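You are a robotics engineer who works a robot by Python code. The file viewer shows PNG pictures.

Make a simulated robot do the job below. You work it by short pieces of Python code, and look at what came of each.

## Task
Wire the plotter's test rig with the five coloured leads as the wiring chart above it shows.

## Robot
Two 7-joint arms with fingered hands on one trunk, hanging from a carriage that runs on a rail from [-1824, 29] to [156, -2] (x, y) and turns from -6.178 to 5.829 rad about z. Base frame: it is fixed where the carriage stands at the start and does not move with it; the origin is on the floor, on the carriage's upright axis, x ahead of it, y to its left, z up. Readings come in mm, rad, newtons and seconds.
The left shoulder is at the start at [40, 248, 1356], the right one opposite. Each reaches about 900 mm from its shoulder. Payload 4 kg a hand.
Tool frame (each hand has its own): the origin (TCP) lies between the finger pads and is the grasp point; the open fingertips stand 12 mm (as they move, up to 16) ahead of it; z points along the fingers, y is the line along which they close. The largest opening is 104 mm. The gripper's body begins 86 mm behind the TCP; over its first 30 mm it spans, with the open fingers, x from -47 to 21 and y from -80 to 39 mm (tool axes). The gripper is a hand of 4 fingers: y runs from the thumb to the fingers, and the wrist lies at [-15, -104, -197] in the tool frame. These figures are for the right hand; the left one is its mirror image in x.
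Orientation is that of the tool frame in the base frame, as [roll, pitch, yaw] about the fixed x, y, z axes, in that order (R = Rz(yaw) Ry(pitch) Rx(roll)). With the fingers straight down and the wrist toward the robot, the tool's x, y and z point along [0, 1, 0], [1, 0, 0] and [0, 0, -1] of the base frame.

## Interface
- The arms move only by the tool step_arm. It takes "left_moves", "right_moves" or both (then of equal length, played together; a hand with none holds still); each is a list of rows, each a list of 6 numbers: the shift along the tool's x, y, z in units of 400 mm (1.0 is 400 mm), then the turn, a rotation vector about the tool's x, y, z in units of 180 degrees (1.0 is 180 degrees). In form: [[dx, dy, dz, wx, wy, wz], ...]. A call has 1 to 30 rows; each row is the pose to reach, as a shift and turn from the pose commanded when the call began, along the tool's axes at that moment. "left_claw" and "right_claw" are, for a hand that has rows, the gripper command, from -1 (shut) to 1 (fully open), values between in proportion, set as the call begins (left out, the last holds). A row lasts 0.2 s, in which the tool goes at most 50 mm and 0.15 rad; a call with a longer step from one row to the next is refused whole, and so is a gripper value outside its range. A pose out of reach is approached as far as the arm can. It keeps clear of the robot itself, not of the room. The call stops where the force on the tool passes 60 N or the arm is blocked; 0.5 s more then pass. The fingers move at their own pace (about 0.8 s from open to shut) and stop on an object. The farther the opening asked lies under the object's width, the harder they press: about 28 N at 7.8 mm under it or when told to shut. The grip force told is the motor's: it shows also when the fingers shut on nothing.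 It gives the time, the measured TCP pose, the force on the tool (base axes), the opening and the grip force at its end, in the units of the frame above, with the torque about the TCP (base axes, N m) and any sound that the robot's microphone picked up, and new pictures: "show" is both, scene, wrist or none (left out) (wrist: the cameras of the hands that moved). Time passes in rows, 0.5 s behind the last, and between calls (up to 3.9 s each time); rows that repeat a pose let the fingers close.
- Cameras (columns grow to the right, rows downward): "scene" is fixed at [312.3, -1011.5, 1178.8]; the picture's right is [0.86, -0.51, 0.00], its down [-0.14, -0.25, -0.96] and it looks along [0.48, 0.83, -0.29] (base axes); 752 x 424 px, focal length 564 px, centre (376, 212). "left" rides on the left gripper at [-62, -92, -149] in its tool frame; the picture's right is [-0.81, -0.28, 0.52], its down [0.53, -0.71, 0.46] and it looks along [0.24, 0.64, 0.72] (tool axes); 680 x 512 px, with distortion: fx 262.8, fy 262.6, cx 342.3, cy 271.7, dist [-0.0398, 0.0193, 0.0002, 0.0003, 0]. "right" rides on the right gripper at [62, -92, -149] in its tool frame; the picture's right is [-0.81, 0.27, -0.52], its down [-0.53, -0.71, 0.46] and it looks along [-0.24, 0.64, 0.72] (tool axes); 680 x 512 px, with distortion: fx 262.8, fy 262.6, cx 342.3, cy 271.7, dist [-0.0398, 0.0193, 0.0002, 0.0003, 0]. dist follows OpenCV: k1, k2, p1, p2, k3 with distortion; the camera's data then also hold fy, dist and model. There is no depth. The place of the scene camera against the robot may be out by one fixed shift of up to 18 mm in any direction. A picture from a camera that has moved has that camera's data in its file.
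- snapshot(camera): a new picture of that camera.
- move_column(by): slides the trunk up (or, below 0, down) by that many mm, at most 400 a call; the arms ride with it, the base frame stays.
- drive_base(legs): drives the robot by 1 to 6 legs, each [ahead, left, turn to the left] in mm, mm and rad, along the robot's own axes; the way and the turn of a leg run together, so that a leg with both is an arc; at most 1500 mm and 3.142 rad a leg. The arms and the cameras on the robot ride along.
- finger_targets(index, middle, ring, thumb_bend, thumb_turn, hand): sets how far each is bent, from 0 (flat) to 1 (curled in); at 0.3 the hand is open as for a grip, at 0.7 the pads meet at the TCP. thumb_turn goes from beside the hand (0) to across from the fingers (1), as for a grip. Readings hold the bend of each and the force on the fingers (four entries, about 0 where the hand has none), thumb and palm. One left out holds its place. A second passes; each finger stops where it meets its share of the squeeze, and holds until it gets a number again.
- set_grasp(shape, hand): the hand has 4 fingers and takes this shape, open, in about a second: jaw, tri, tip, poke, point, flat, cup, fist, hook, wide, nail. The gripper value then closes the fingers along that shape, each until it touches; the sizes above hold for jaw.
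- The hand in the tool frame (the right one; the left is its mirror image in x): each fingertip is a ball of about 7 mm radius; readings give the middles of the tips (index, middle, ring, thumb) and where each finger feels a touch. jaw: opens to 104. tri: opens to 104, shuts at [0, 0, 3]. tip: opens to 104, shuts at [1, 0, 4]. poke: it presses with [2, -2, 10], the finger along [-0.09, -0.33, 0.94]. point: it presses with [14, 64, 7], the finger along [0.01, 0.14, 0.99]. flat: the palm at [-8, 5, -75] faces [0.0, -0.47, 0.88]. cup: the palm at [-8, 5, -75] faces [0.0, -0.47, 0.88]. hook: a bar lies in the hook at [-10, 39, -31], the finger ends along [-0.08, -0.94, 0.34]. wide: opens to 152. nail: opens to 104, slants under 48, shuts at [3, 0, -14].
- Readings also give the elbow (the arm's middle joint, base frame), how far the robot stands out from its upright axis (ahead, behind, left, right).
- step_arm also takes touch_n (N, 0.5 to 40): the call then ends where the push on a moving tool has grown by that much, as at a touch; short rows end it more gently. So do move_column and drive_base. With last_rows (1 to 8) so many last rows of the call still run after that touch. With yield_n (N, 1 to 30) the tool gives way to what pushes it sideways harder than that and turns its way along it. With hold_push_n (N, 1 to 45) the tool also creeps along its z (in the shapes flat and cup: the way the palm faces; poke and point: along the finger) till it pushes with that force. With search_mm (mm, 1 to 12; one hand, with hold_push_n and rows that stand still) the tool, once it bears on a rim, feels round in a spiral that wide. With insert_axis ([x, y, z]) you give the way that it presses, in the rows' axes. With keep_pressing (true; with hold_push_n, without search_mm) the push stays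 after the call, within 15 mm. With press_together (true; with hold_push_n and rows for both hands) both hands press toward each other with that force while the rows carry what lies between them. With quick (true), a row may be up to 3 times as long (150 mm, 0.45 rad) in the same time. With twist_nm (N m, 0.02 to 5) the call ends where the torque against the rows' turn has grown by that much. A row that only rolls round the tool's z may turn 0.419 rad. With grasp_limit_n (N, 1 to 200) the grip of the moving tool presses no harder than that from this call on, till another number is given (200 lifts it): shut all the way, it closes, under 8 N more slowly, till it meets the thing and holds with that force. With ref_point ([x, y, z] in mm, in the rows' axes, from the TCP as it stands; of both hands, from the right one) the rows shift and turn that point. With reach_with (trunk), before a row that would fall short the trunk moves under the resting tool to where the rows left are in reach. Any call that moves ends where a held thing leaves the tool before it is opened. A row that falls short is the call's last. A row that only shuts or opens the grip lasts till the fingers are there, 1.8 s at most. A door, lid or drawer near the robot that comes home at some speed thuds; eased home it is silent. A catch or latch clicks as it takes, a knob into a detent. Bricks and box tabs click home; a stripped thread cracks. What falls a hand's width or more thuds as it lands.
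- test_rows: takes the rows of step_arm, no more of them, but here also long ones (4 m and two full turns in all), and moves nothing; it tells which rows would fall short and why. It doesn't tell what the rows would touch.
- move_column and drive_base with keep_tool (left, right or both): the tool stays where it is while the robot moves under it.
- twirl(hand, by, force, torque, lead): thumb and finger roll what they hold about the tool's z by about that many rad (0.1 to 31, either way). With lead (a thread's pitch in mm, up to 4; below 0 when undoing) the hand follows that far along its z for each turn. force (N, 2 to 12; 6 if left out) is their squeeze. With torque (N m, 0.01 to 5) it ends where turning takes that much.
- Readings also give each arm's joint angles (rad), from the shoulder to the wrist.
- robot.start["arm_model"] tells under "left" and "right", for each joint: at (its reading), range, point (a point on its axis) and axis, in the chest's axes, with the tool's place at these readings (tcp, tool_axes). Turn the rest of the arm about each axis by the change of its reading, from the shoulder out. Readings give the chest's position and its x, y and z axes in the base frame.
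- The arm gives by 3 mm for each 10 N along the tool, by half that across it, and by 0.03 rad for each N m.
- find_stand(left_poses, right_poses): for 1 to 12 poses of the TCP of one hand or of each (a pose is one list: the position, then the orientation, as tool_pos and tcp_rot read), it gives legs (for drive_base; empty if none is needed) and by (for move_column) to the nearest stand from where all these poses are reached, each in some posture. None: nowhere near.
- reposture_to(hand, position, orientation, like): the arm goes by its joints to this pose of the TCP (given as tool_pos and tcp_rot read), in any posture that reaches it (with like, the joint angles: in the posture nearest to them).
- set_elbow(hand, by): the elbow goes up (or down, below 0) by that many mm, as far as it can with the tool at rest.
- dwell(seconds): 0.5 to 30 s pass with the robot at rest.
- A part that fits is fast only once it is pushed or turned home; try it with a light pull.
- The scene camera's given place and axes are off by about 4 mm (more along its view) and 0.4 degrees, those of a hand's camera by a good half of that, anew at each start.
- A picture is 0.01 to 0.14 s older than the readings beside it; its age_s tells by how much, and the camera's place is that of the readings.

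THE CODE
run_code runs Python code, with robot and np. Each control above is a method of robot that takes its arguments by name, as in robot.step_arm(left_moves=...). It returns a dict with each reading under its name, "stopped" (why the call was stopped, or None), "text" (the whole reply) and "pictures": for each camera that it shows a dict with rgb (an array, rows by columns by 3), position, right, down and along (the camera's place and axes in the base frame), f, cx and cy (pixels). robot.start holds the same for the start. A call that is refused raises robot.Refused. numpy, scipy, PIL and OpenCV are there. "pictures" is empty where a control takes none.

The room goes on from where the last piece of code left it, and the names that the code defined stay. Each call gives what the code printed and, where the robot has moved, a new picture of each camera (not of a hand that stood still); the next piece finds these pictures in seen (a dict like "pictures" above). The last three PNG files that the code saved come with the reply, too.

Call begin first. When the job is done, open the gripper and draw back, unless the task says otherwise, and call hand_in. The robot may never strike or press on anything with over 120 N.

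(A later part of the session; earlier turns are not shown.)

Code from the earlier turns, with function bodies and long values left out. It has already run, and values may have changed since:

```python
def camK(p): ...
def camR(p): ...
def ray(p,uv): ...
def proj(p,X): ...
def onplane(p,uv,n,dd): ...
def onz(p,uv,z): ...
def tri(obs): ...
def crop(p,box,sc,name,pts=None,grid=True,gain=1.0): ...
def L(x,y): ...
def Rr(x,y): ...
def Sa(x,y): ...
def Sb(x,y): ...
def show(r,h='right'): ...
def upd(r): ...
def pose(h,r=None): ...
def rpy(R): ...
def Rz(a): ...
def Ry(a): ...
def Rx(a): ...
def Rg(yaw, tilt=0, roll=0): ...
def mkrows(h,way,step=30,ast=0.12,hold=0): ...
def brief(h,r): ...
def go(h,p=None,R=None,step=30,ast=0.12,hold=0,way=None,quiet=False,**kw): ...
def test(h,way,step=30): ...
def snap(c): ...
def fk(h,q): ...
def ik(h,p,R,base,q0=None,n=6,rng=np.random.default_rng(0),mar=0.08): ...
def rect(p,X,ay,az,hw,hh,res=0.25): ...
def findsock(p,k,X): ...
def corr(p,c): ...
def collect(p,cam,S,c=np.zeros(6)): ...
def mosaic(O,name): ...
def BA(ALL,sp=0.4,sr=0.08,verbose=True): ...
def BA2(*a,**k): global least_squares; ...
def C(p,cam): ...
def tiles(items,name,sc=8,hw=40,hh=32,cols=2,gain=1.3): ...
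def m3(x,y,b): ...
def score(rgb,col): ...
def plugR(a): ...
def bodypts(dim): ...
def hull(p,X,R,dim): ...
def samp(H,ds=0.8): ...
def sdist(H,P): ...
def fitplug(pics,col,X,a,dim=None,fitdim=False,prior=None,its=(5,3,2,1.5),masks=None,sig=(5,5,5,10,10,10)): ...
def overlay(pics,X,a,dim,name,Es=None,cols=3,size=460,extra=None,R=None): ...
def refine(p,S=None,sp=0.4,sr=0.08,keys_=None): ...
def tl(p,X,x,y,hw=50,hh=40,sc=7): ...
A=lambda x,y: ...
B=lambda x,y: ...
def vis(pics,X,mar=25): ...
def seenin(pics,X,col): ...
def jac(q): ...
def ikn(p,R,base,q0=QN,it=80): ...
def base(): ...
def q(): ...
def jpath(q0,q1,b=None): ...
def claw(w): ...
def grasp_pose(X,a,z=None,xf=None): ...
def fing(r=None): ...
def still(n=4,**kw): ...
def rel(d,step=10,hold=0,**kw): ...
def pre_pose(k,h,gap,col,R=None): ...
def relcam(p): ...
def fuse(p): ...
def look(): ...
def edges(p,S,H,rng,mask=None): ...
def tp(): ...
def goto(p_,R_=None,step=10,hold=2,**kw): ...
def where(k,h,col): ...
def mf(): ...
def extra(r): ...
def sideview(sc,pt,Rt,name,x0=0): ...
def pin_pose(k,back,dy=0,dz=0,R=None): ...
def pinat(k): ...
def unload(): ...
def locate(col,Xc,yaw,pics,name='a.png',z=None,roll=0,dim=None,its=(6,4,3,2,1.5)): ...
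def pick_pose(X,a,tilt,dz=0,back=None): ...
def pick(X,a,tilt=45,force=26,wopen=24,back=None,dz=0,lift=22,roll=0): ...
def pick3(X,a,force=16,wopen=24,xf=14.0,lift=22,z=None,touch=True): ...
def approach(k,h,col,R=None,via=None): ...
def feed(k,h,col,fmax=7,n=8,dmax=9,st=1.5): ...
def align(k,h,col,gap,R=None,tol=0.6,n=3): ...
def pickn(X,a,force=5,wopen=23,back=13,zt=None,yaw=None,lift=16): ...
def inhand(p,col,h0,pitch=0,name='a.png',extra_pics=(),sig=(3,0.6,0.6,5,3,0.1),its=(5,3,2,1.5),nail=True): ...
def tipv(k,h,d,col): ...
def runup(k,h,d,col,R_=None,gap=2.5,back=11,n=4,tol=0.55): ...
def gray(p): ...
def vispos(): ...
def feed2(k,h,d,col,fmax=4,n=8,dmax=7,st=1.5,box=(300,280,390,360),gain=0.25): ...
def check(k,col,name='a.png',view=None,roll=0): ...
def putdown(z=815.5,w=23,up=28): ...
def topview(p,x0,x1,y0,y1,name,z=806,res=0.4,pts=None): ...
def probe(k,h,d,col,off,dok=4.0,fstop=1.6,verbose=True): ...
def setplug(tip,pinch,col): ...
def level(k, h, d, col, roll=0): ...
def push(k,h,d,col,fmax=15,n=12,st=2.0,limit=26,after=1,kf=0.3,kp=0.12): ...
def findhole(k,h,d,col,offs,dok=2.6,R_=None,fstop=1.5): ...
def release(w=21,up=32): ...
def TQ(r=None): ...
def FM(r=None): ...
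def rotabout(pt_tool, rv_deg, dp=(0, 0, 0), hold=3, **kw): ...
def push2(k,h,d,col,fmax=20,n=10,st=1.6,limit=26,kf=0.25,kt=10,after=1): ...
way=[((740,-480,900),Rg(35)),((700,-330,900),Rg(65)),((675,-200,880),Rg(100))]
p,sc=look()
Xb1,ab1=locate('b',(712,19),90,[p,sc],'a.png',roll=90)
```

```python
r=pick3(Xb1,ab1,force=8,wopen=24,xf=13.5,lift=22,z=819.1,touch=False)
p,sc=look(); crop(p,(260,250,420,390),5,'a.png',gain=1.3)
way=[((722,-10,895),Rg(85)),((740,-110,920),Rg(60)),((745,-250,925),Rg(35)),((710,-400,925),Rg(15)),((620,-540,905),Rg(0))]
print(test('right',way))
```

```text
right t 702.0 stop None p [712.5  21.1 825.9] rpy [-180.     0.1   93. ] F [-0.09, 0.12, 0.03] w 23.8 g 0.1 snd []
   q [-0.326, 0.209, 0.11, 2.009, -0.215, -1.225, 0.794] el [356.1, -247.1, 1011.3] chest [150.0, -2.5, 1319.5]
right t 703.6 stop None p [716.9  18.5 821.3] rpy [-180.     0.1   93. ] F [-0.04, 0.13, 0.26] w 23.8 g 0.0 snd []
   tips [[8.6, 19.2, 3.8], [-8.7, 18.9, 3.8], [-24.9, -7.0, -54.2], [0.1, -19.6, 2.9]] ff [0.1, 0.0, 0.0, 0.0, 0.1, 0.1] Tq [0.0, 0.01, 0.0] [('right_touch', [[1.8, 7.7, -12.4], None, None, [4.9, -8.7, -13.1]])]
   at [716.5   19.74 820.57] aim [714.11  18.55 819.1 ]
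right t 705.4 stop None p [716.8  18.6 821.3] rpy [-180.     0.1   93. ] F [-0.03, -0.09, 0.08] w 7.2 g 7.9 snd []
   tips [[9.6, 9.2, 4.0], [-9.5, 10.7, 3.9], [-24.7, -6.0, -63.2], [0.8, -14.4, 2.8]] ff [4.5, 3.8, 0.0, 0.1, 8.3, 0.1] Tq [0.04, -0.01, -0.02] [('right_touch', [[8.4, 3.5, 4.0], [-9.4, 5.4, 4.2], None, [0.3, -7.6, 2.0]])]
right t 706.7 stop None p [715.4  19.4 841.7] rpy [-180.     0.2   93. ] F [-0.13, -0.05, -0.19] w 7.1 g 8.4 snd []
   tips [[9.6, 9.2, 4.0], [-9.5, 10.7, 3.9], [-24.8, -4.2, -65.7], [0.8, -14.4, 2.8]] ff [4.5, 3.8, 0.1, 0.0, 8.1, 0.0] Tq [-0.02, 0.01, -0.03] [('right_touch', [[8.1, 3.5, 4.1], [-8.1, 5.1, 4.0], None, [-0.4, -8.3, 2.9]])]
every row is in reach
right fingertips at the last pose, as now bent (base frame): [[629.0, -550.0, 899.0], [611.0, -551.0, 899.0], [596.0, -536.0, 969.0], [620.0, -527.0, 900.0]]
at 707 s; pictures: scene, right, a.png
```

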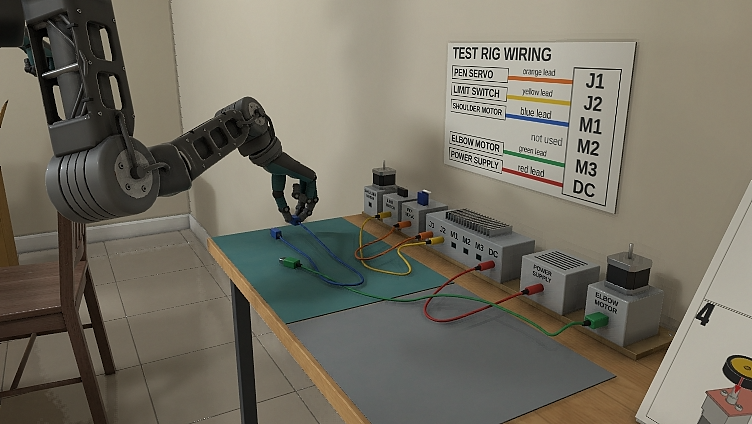

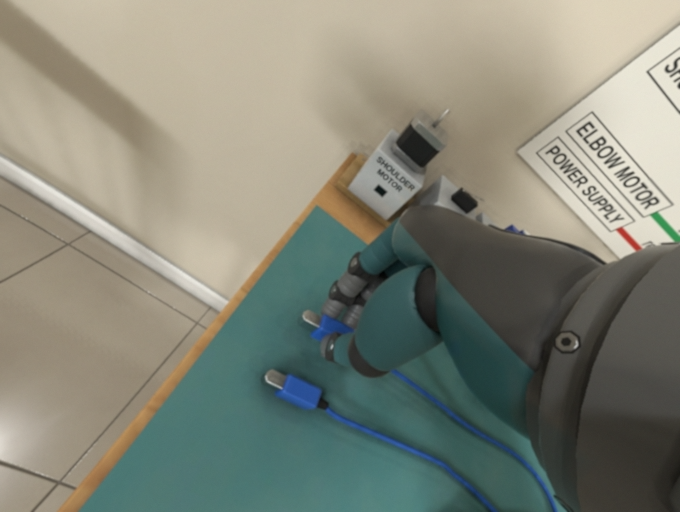

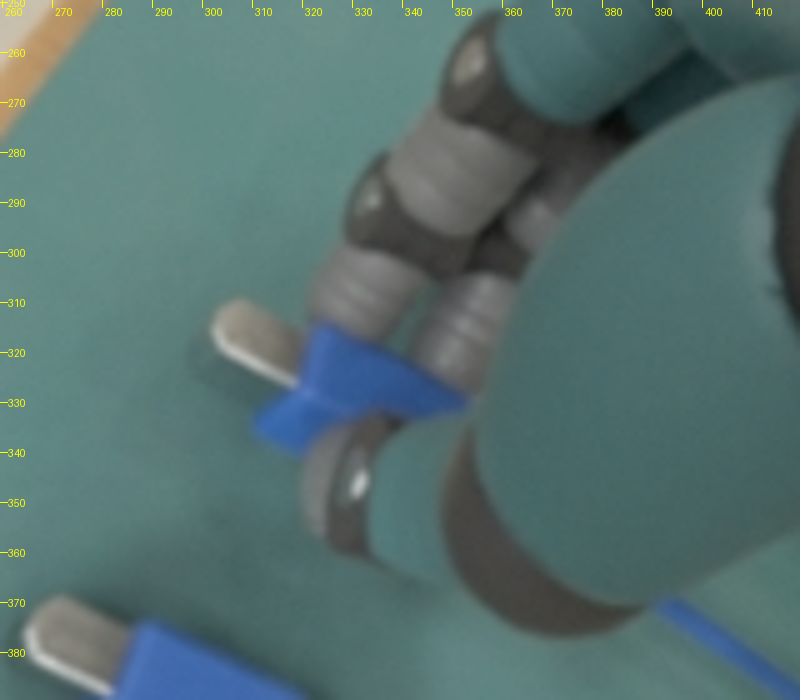

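```python
r=rel((0,0,-15),step=6,hold=1,quiet=True)
r=rel((0,0,-8),step=1.5,touch_n=1.5)
r=still(4,claw=claw(21))
r=rel((0,0,-3.0),step=1.5,hold=2); print(tp()[0])
r=still(6,claw=-1,grasp_limit_n=9); fing(); zb1=tp()[0][2]; print(zb1)
r=rel((0,0,22),step=6,hold=2); fing()
p,sc=look(); crop(p,(260,250,420,390),5,'a.png',gain=1.3)
```

```text
right t 709.7 stop stopped in row 6 (right hand): the force on the tool changed by as much as was asked; the commanded pose now lies on the row's line, as far along as the tool got p [716.7  18.7 819.7] rpy [-180.     0.1   93. ] F [0.1, -0.6, -0.1] w 7.1 g 7.6 snd []
right t 711.3 stop None p [716.7  18.7 819.5] rpy [-180.     0.1   93. ] F [-0.23, 0.01, 0.16] w 19.3 g 0.0 snd []
right t 712.2 stop None p [714.4  17.5 816.4] rpy [-180.     0.1   93. ] F [-0.25, -0.2, -0.25] w 18.9 g 0.0 snd []
[714.98  17.99 816.92]
right t 714.4 stop None p [714.3  17.4 816.4] rpy [-180.     0.1   93. ] F [-0.12, 0.1, 0.08] w 6.9 g 9.0 snd []
   tips [[8.7, 11.4, 4.0], [-7.7, 11.2, 4.6], [-25.2, -4.8, -64.7], [-0.3, -12.5, 2.8]] ff [4.7, 4.7, 0.0, 0.0, 9.2, 0.0] Tq [0.01, 0.03, 0.02] [('right_touch', [[8.9, 6.7, 4.1], [-7.5, 5.8, 4.4], None, [0.3, -7.7, 2.5]])]
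816.9727502732883
right t 715.7 stop None p [716.6  18.1 838.6] rpy [-180.     0.1   93. ] F [-0.38, 0.17, -0.1] w 6.9 g 8.8 snd []
   tips [[8.7, 11.4, 4.0], [-7.7, 11.2, 4.6], [-24.6, -4.8, -65.4], [-0.3, -12.5, 2.8]] ff [4.7, 4.5, 0.0, 0.0, 9.3, 0.0] Tq [0.0, -0.01, -0.02] [('right_touch', [[9.1, 6.2, 4.7], [-7.8, 6.3, 4.3], None, [0.3, -7.3, 3.1]])]
at 716 s; pictures: scene, a.png
```

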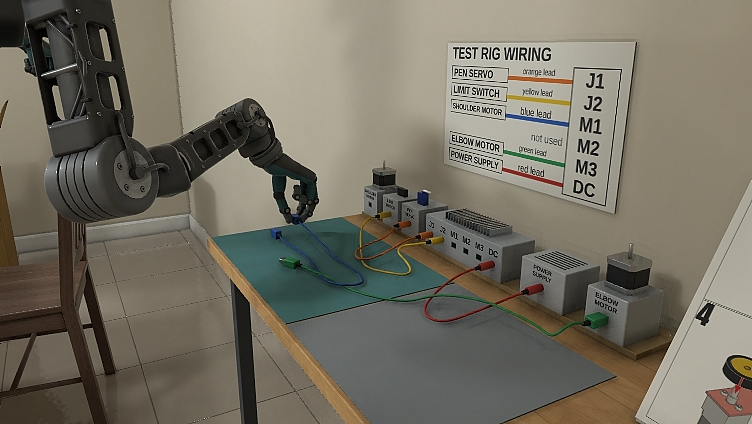

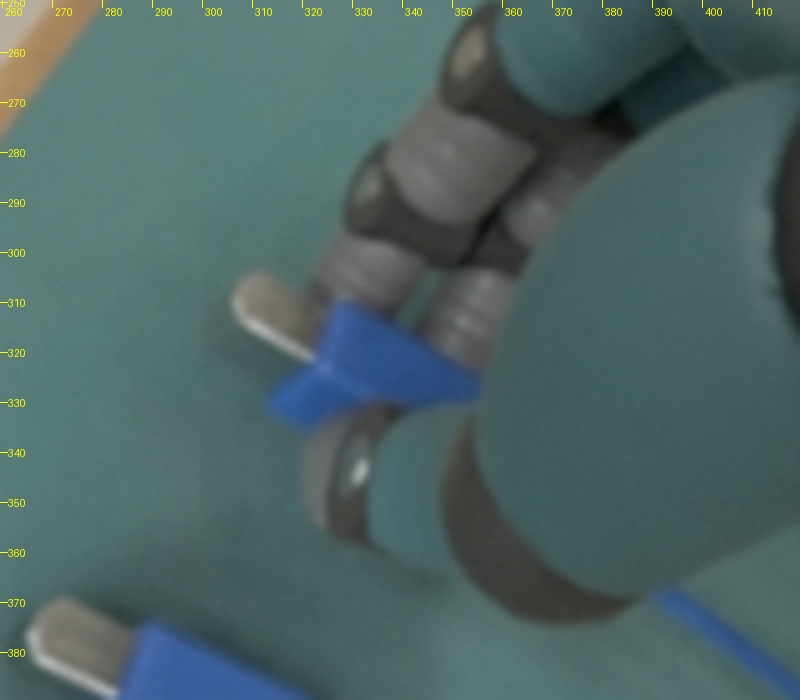

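```python
r=go('right',way=way[:2],step=14,ast=0.08,hold=1); q()
p,sc=look(); crop(sc,(220,150,520,380),3,'a.png',gain=1.2)
r=go('right',way=way[2:3],step=14,ast=0.08,hold=1); q()
p,sc=look(); crop(sc,(220,150,520,380),3,'b.png',gain=1.2)
r=go('right',way=way[3:4],step=14,ast=0.08,hold=1); q(); fing()
p,sc=look(); crop(sc,(220,150,520,380),3,'c.png',gain=1.2)
```

```text
right t 718.9 stop None p [ 740.8 -109.9  920.4] rpy [-179.6    0.2   59.8] F [0.3, -0.3, -0.4] w 6.9 g 9.2 snd []
   q [-0.326, 0.202, 0.405, 2.211, -0.241, -1.641, 0.993] el [361.0, -254.3, 1014.4] chest [150.9, -1.7, 1319.6]
right t 721.7 stop None p [ 744.5 -250.4  924.9] rpy [179.9  -0.3  35.4] F [0.5, 0.1, 0.2] w 6.9 g 9.3 snd []
   q [-0.41, 0.209, 0.702, 2.168, -0.183, -1.705, 1.152] el [347.3, -281.9, 1018.5] chest [150.6, -1.8, 1319.6]
right t 724.2 stop None p [ 709.7 -398.   922.5] rpy [-179.9    0.1   15. ] F [0.1, 0.5, -1.1] w 6.9 g 9.1 snd []
   q [-0.529, 0.208, 1.011, 2.061, -0.061, -1.705, 1.248] el [324.5, -310.9, 1042.2] chest [150.9, -1.7, 1320.2]
   tips [[8.8, 10.4, 3.3], [-7.7, 11.2, 4.6], [-24.6, -4.8, -65.4], [-0.5, -13.3, 3.0]] ff [5.4, 4.2, 0.0, 0.0, 9.5, 0.1] Tq [0.01, -0.02, -0.01] [('right_touch', [[9.3, 6.4, 3.7], [-8.4, 5.3, 4.3], None, [-0.1, -6.6, 3.1]])]
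at 724 s; pictures: scene, right, a.png, b.png, c.png
```

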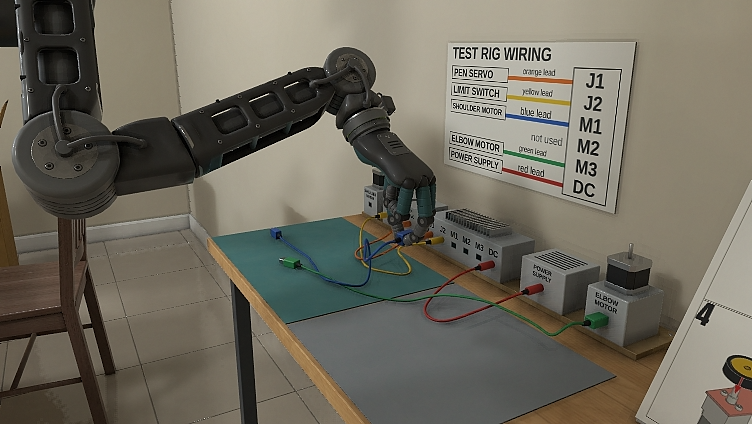

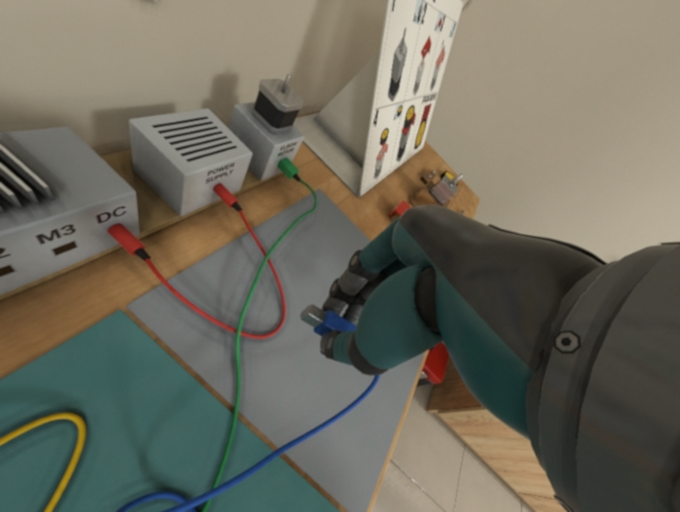

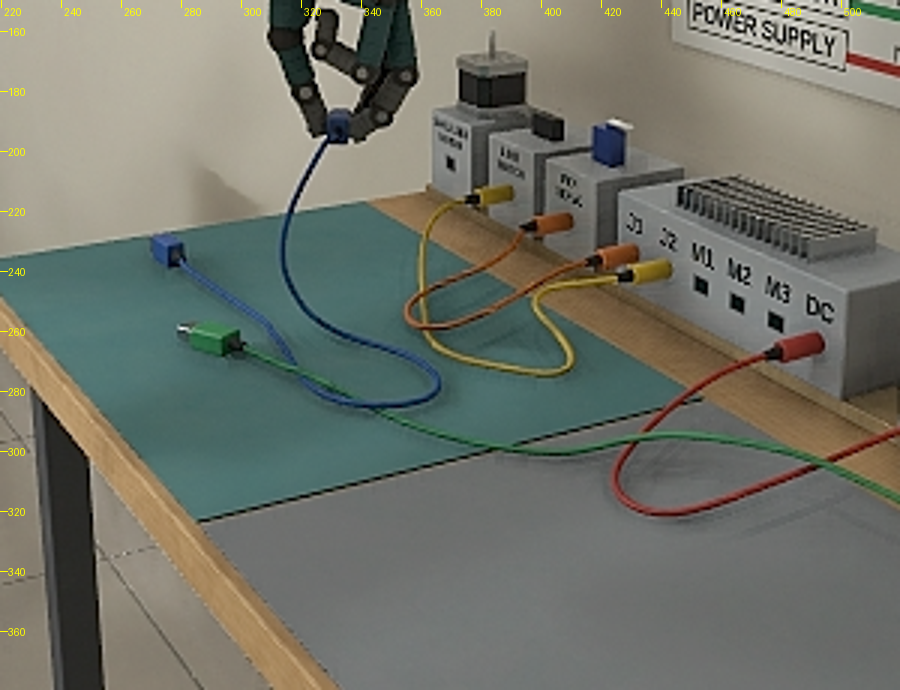

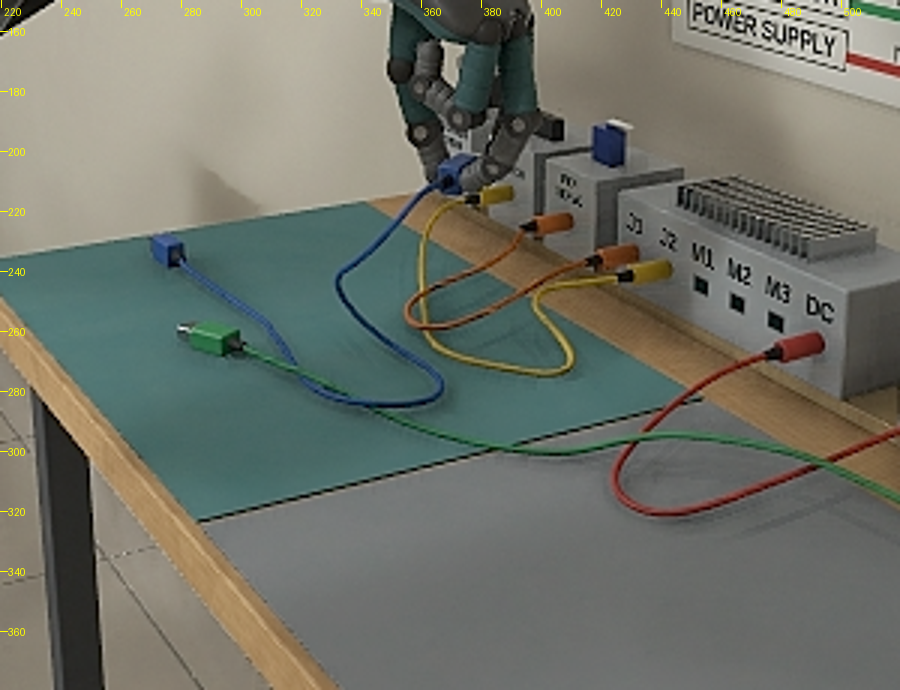

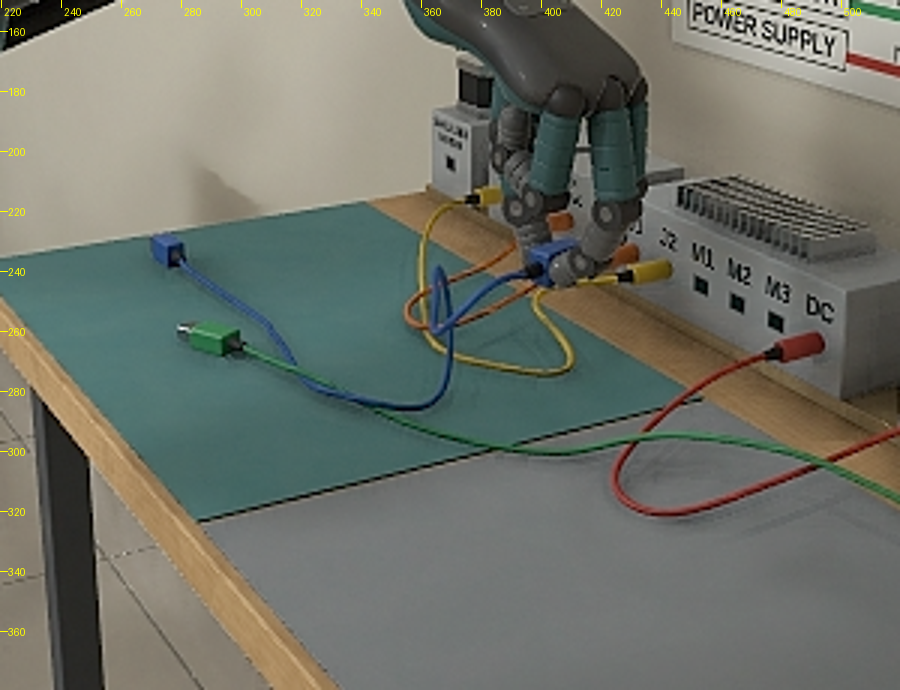

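```python
r=go('right',(680,-480,925),Rg(0),step=12,ast=0.08,hold=1); q()
p,sc=look(); crop(sc,(220,150,520,380),3,'a.png',gain=1.2)
print(test('right',[((620,-540,905),Rg(-20))]))
r=go('right',(620,-540,905),Rg(-10),step=12,ast=0.08,hold=1); q(); fing()
p,sc=look(); crop(sc,(220,150,520,380),3,'b.png',gain=1.2)
topview(sc,540,900,-640,90,'c.png',res=.5)
```

```text
right t 726.5 stop None p [ 680.4 -481.5  926.2] rpy [-179.9    0.2    0.1] F [-0.5, 0.2, 0.1] w 6.4 g 8.9 snd []
   q [-0.531, 0.218, 1.189, 1.944, -0.049, -1.737, 1.292] el [327.6, -317.0, 1046.9] chest [150.3, -2.7, 1318.7]
every row is in reach
right fingertips at the last pose, as now bent (base frame): [[624.0, -552.0, 901.0], [608.0, -547.0, 901.0], [597.0, -526.0, 971.0], [623.0, -528.0, 902.0]]
right t 729.0 stop None p [ 618.1 -541.4  905.5] rpy [-180.     0.1  -10.3] F [0.0, 1.1, -0.3] w 6.4 g 9.3 snd []
   q [-0.569, 0.134, 1.312, 1.88, -0.045, -1.679, 1.333] el [297.9, -314.3, 1045.6] chest [151.3, -2.8, 1320.5]
   tips [[9.2, 9.2, 5.0], [-7.7, 11.2, 4.6], [-24.6, -4.8, -65.4], [-0.5, -13.3, 3.0]] ff [4.8, 4.0, 0.0, 0.1, 8.9, 0.0] Tq [0.0, -0.01, -0.01] [('right_touch', [[9.1, 5.5, 3.7], [-7.2, 6.5, 3.6], None, [0.0, -7.3, 3.1]])]
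at 729 s; pictures: scene, right, a.png, b.png, c.png
```

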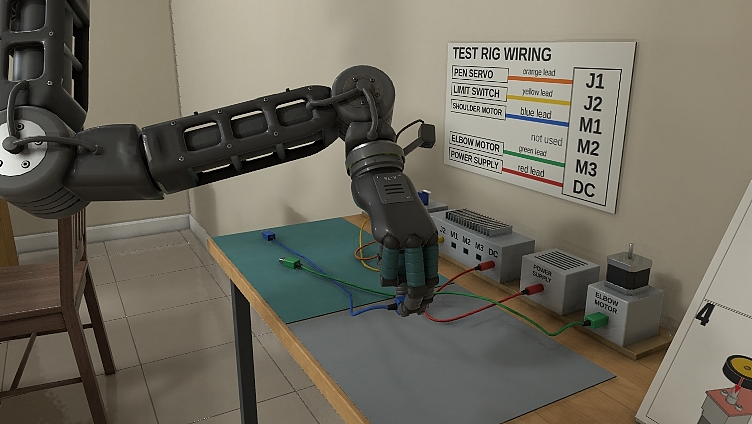

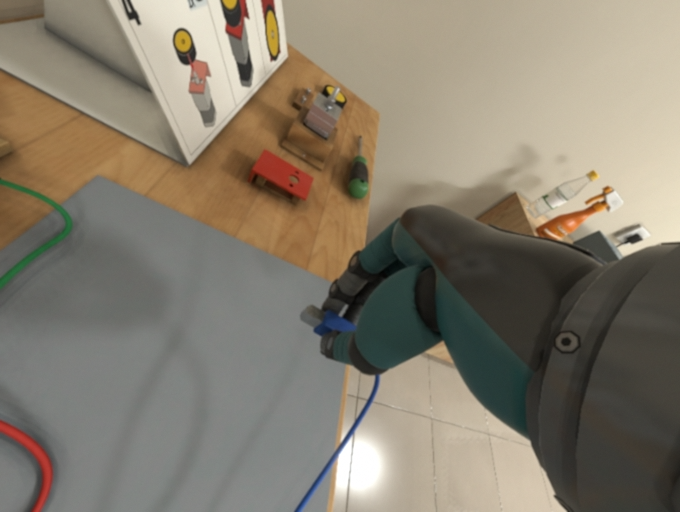

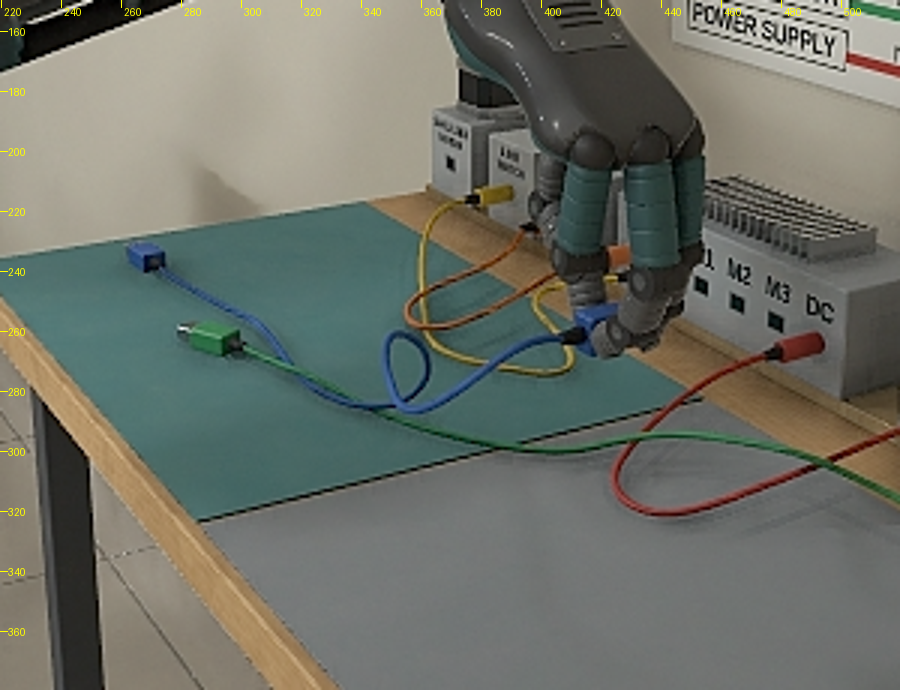

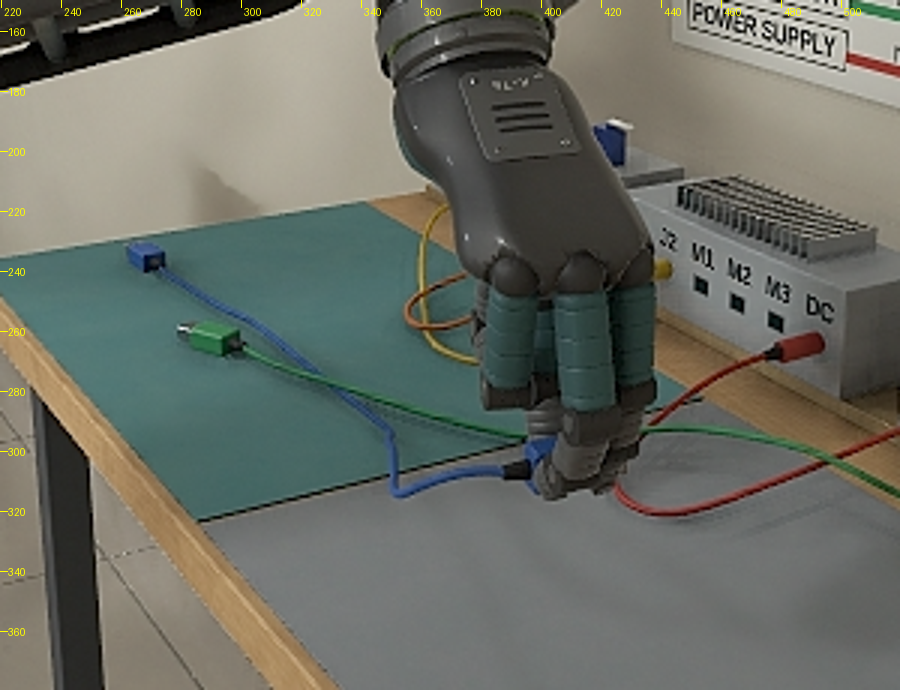

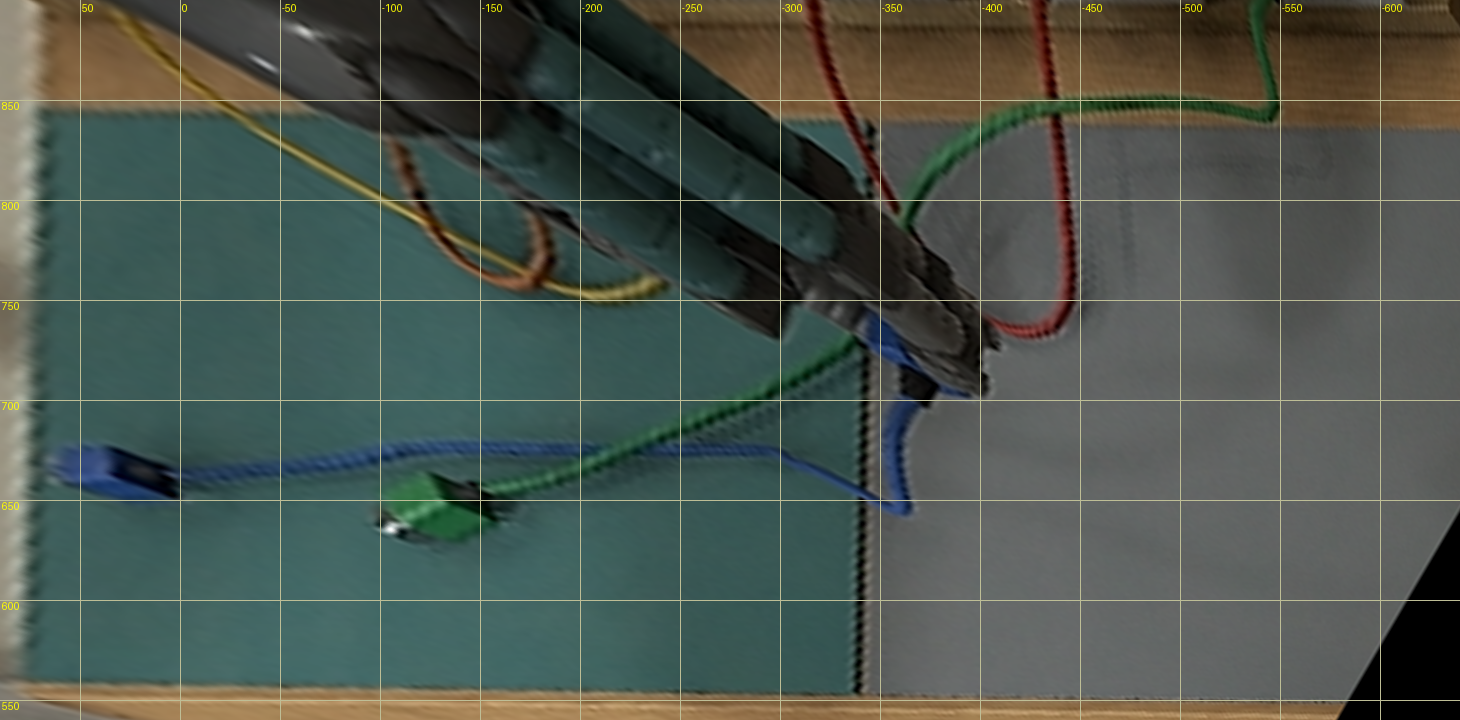

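```python
r=go('right',(655,-535,835),Rg(-10),step=10,hold=1); q()
putdown(z=817,w=50,up=0.1); fing()
p,sc=look()
crop(p,(260,250,420,390),5,'a.png',gain=1.3)
crop(sc,(330,280,480,390),6,'b.png',gain=1.3)
print(p['tool'])
```

```text
right t 731.0 stop None p [ 656.9 -533.1  834.2] rpy [179.9  -0.2  -9.8] F [-0.2, 0.2, -0.6] w 6.3 g 9.0 snd []
   q [-0.483, 0.187, 1.203, 1.658, -0.126, -1.531, 1.426] el [326.0, -302.0, 1036.7] chest [151.4, -2.7, 1320.3]
right t 733.8 stop stopped in row 6 (right hand): the force on the tool changed by as much as was asked; the commanded pose now lies on the row's line, as far along as the tool got p [ 658.1 -533.7  816.2] rpy [179.8  -0.3  -9.9] F [0.9, 0.0, 0.3] w 6.3 g 9.2 snd []
right t 736.0 stop None p [ 658.1 -533.6  816.1] rpy [179.8  -0.5  -9.9] F [0.03, -0.07, 0.07] w 49.3 g 0.0 snd []
right t 736.4 stop None p [ 658.1 -533.6  816.1] rpy [179.8  -0.5  -9.9] F [0.2, 0.8, 0.2] w 49.3 g 0.0 snd []
   tips [[8.1, 32.2, 3.6], [-9.1, 32.3, 4.7], [-24.5, -7.0, -55.7], [-0.6, -33.7, 3.2]] ff [0.0, 0.0, 0.0, 0.0, 0.0, 0.1] Tq [0.02, 0.0, -0.01] [('right_touch', [[8.5, 5.6, 4.2], [-9.1, 4.6, 4.1], None, [-0.3, -8.1, 3.0]])]
(array([ 657.05, -532.85,  816.37]), array([[ 0.99, -0.17,  0.01],
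       [-0.17, -0.99, -0.  ],
       [ 0.01,  0.  , -1.  ]]))
at 736 s; pictures: scene, right, a.png, b.png
```

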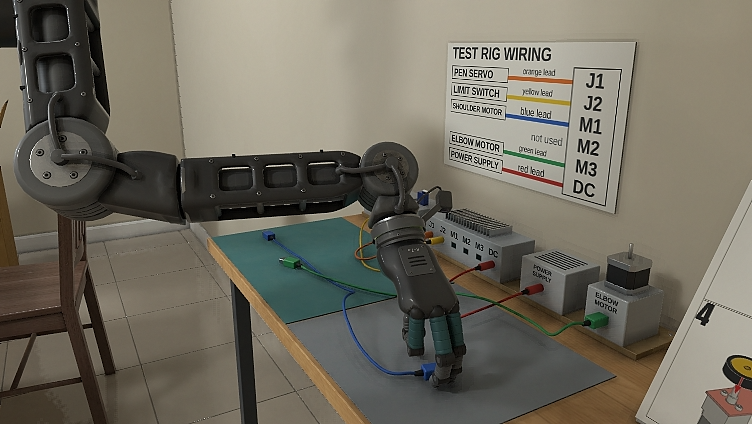

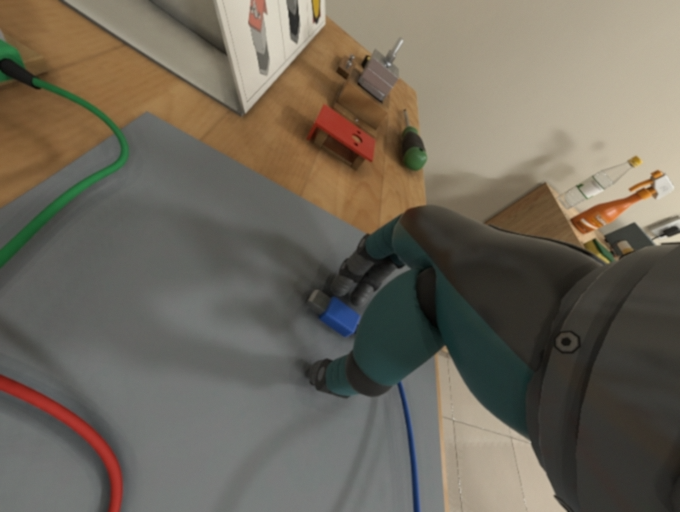

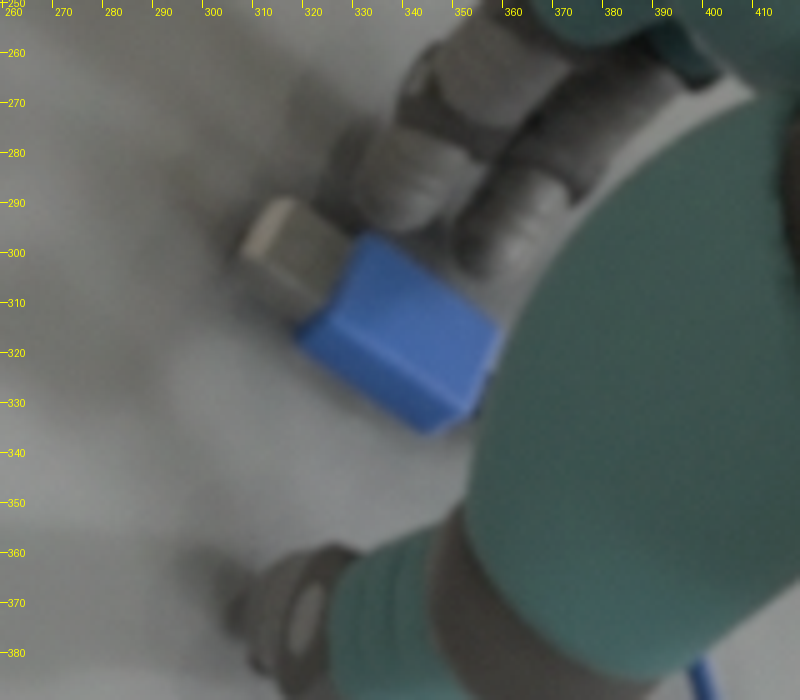

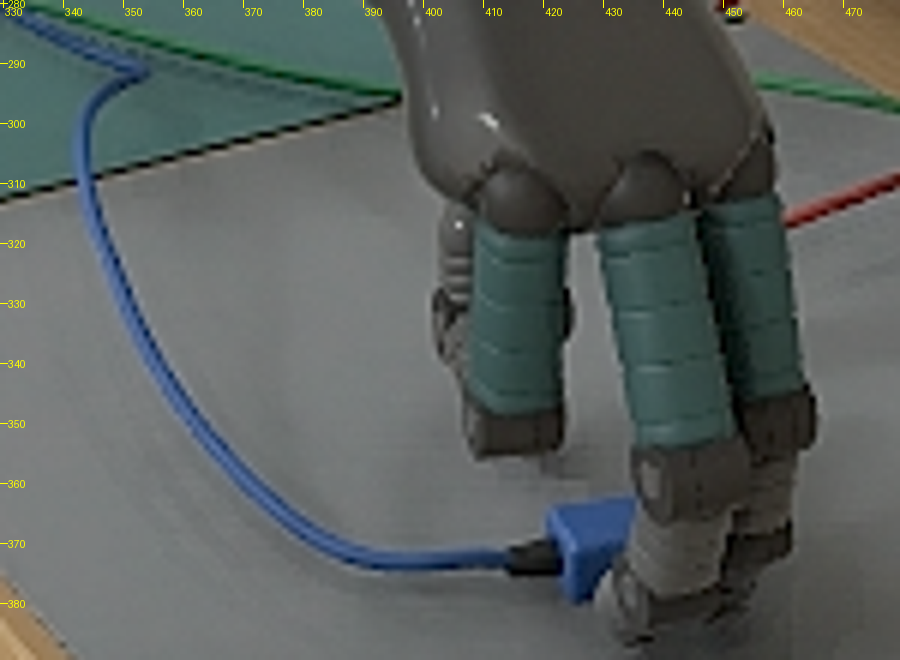

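```python
r=rel((0,0,30),step=6,hold=1,quiet=True)
r=go('right',(610,-530,865),Rg(0),step=15,hold=2,quiet=True)
p,sc=look()
Xb1,ab1=locate('b',(656,-546),-15,[p],'a.png',roll=0)
r=go('right',way=[((620,-480,905),Rg(20)),((660,-300,905),Rg(70)),((668,-195,868),Rg(112))],step=25,ast=0.12,hold=2,claw=claw(28)); q()
p,sc=look()
Xg,ag=locate('g',(642,-141),115,[p,sc],'b.png',roll=0)
topview(sc,540,900,-640,90,'c.png',res=.5)
```

```text
plug front [ 667.55 -546.04  809.8 ] angles [-15.34   0.04   0.37] [0.25]
right t 743.5 stop None p [ 669.  -195.9  869.4] rpy [179.9   0.  112.1] F [0.19, 0.21, -0.24] w 29.2 g 0.1 snd []
   q [-0.986, 0.246, 0.682, 2.243, 0.618, -0.817, 0.115] el [257.0, -387.9, 1127.9] chest [151.7, -2.1, 1318.9]
plug front [ 636.4  -130.14  810.1 ] angles [114.97  -0.16   0.51] [0.28, 0.44]
at 744 s; pictures: scene, right, a.png, b.png, c.png
```

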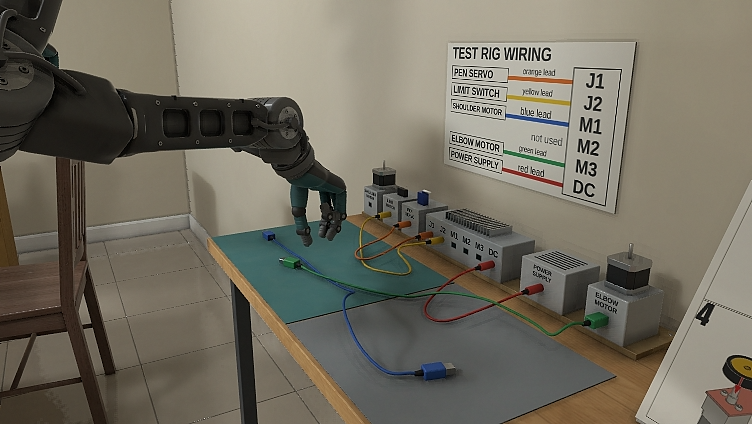

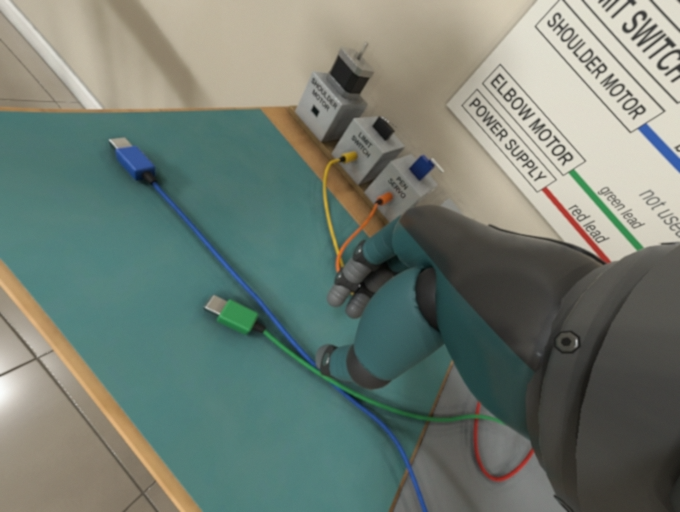

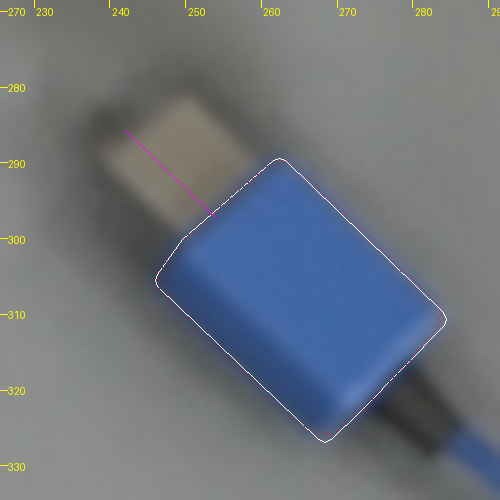

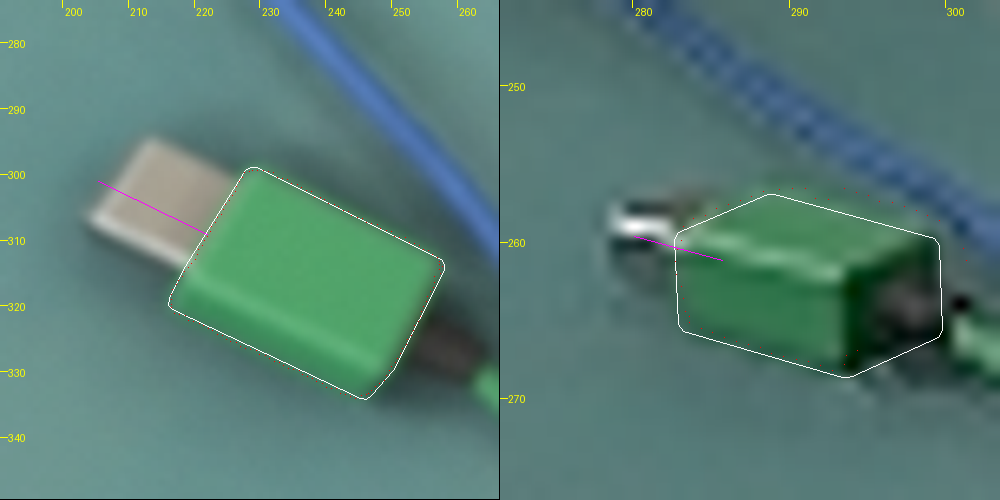

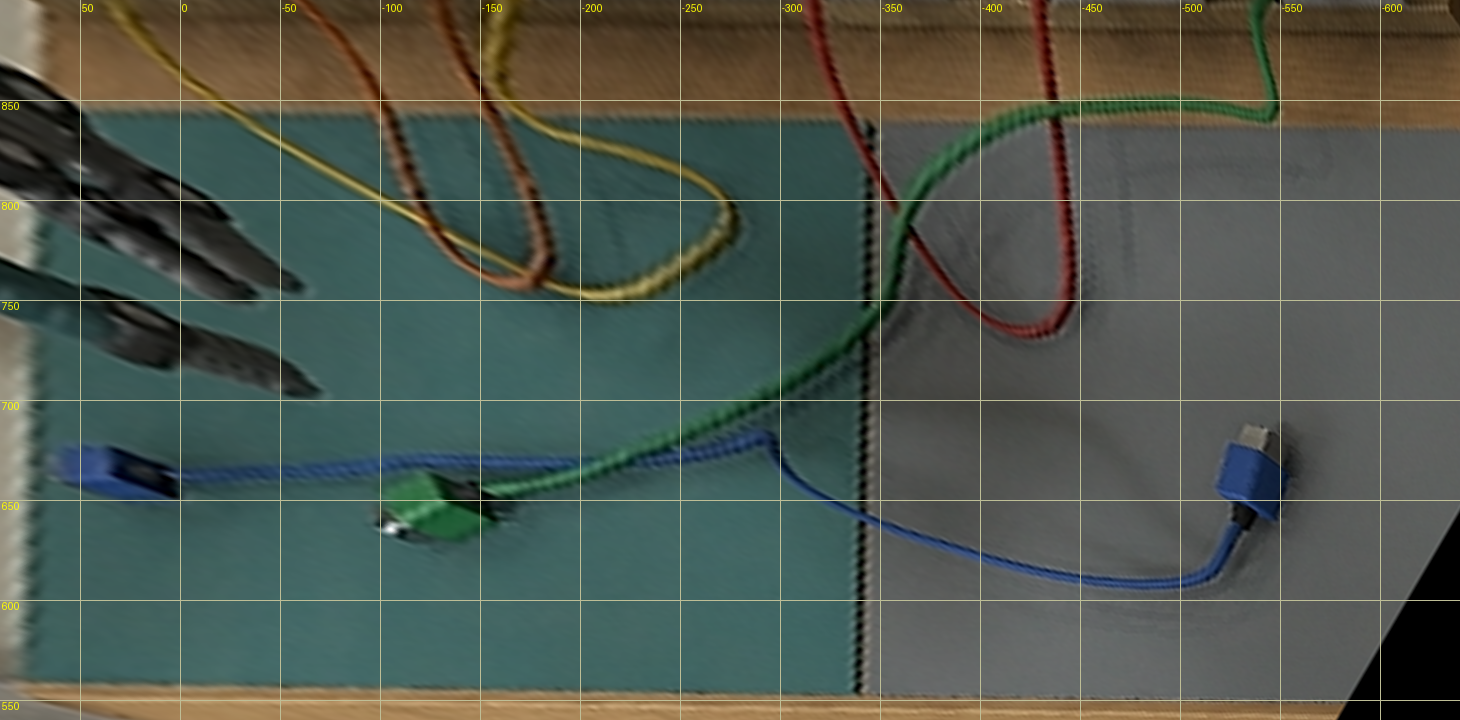

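```python
r=pick3(Xg,ag,force=9,wopen=23,xf=14.8,lift=0,touch=True)
pt,Rt=tp(); h0=Rt.T@(Xg-pt); print('h0',h0)
r=rel((0,0,22),step=6,hold=2); fing()
p,sc=look()
h,d=inhand(p,'g',(h0[0],-0.8,h0[2]),extra_pics=[sc],name='a.png',sig=(3,0.8,0.4,5,2,2),nail=False)
```

```text
right t 745.9 stop None p [ 641.8 -143.4  822.2] rpy [179.9   0.  114.9] F [0.08, -0.3, 0.1] w 23.6 g 0.1 snd []
   q [-0.892, 0.168, 0.494, 2.199, 0.412, -0.775, 0.12] el [248.0, -357.0, 1099.1] chest [151.7, -2.1, 1318.9]
right t 747.7 stop stopped in row 6 (right hand): the force on the tool changed by as much as was asked; the commanded pose now lies on the row's line, as far along as the tool got p [ 643.5 -142.8  815.2] rpy [179.9   0.  114.8] F [-0.4, -0.2, 0.7] w 23.6 g 0.0 snd []
   tips [[7.3, 17.8, 4.7], [-8.0, 18.1, 4.1], [-24.1, -7.3, -55.3], [-0.1, -19.2, 3.6]] ff [0.0, 0.0, 0.1, 0.0, 0.1, 0.0] Tq [-0.02, -0.04, 0.01] [('right_touch', [[8.5, 5.6, 4.2], [-9.1, 4.6, 4.1], None, [-0.3, -8.1, 3.0]])]
   at [ 644.17 -142.93  815.41] aim [ 642.64 -143.55  815.3 ]
right t 749.9 stop None p [ 643.4 -143.1  815. ] rpy [179.9  -0.1 114.8] F [-0.1, 0.03, 0.5] w 12.6 g 9.6 snd []
   tips [[9.3, 13.8, 3.6], [-9.6, 13.2, 4.4], [-24.6, -4.3, -65.2], [-0.8, -13.9, 3.4]] ff [4.0, 4.5, 0.0, 0.0, 8.6, 0.0] Tq [0.02, -0.01, 0.0] [('right_touch', [[8.7, 9.2, 3.9], [-8.5, 8.3, 4.2], None, [0.4, -9.3, 2.6]])]
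h0 [14.96 -1.48  5.08]
right t 751.2 stop None p [ 643.6 -142.7  838.1] rpy [179.9  -0.1 114.8] F [0.11, -0.21, -0.39] w 12.6 g 9.5 snd []
   tips [[9.3, 13.8, 3.6], [-9.6, 13.2, 4.4], [-25.0, -3.9, -65.6], [-0.8, -13.9, 3.4]] ff [3.9, 4.5, 0.1, 0.0, 8.5, 0.0] Tq [-0.01, 0.01, -0.02] [('right_touch', [[8.9, 9.2, 4.3], [-9.6, 7.4, 4.4], None, [0.3, -8.5, 3.1]])]
in tool [13.8  -0.3   4.96] dir deg y,z [ 0.5  -0.28] [0.26]
at 751 s; pictures: scene, right, a.png
```

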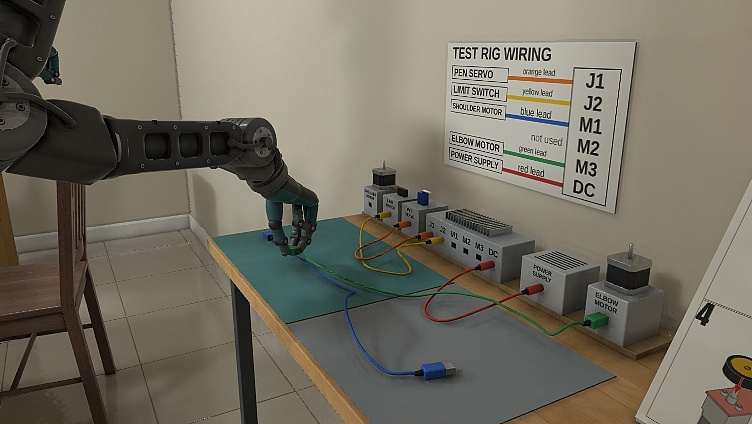

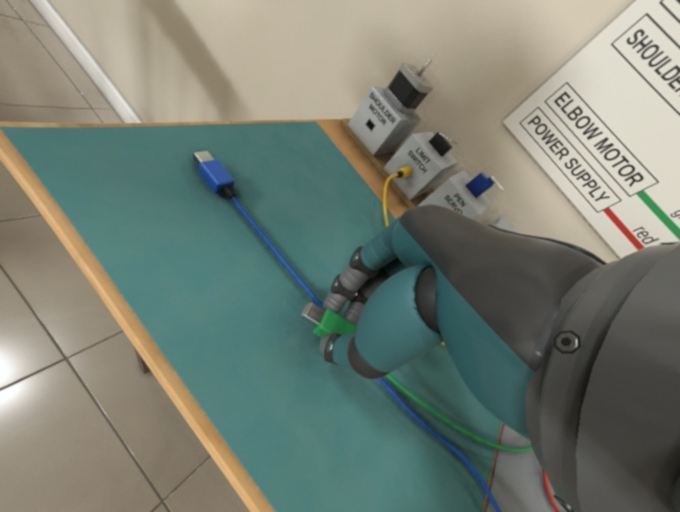

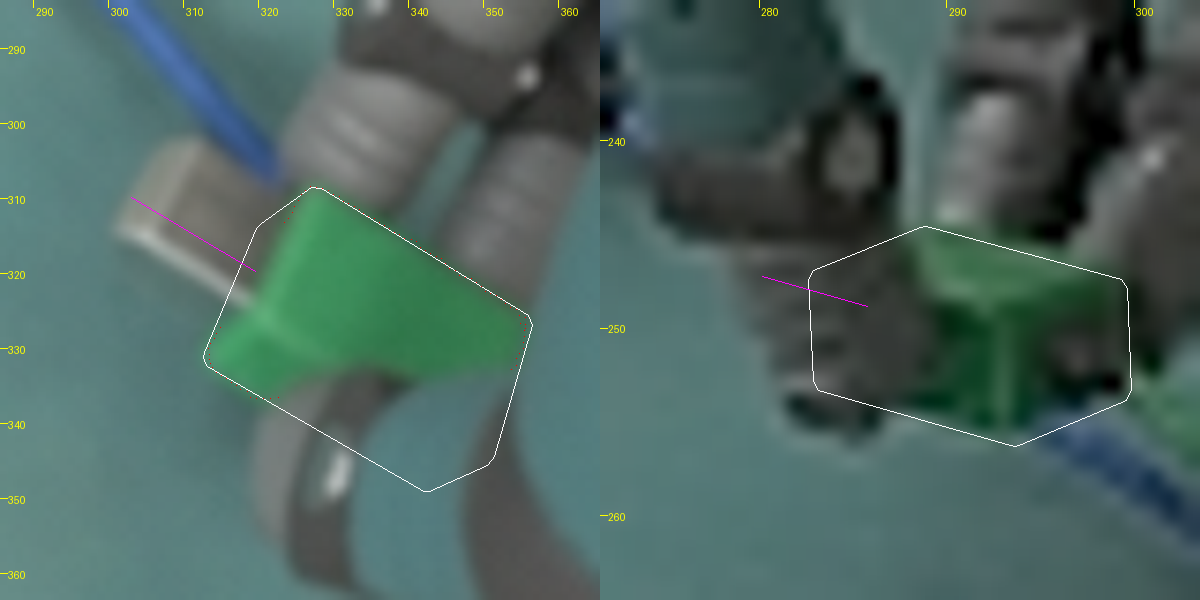

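```python
k='M3'; col='g'
way=[((655,-165,870),Rg(100)),((690,-230,880),Rg(65)),((750,-300,875),Rg(25)),((810,-336,850),Rg(0))]
print(test('right',way))
r=go('right',way=way[:2],step=12,ast=0.08,hold=1); q()
p,sc=look(); crop(sc,(220,150,620,400),2,'a.png',gain=1.2)
r=go('right',way=way[2:],step=12,ast=0.08,hold=2); q(); fing()
p,sc=look(); crop(sc,(220,150,620,400),2,'b.png',gain=1.2)
h2,d2=inhand(p,'g',h,extra_pics=[sc],name='c.png',sig=(3,0.6,0.4,5,2,2),nail=False)
```

```text
every row is in reach
right fingertips at the last pose, as now bent (base frame): [[820.0, -350.0, 845.0], [802.0, -349.0, 845.0], [786.0, -332.0, 915.0], [811.0, -322.0, 846.0]]
right t 754.0 stop None p [ 690.2 -229.6  879.6] rpy [-179.7   -0.2   65.3] F [0.3, -0.6, -0.4] w 12.6 g 8.8 snd []
   q [-0.829, 0.23, 0.618, 2.281, 0.049, -1.251, 1.033] el [275.6, -362.0, 1090.8] chest [151.0, -2.8, 1317.0]
right t 757.7 stop None p [ 808.5 -336.3  849.8] rpy [179.8  -0.2   0.4] F [-0.03, -0.4, -0.27] w 12.5 g 9.1 snd []
   q [-0.171, 0.393, 0.742, 1.578, -0.248, -1.751, 1.588] el [441.0, -262.9, 1023.9] chest [150.7, -2.6, 1317.4]
   tips [[9.3, 13.8, 3.6], [-9.6, 13.2, 4.4], [-25.0, -3.9, -65.6], [-0.8, -13.9, 3.4]] ff [4.0, 4.5, 0.0, 0.1, 8.6, 0.0] Tq [-0.01, 0.02, 0.04] [('right_touch', [[9.3, 9.6, 4.2], [-8.1, 8.6, 3.6], None, [-0.1, -9.5, 2.7]])]
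in tool [13.56 -0.02  4.91] dir deg y,z [ 1.05 -0.28] [0.27]
at 758 s; pictures: scene, right, a.png, b.png, c.png
```

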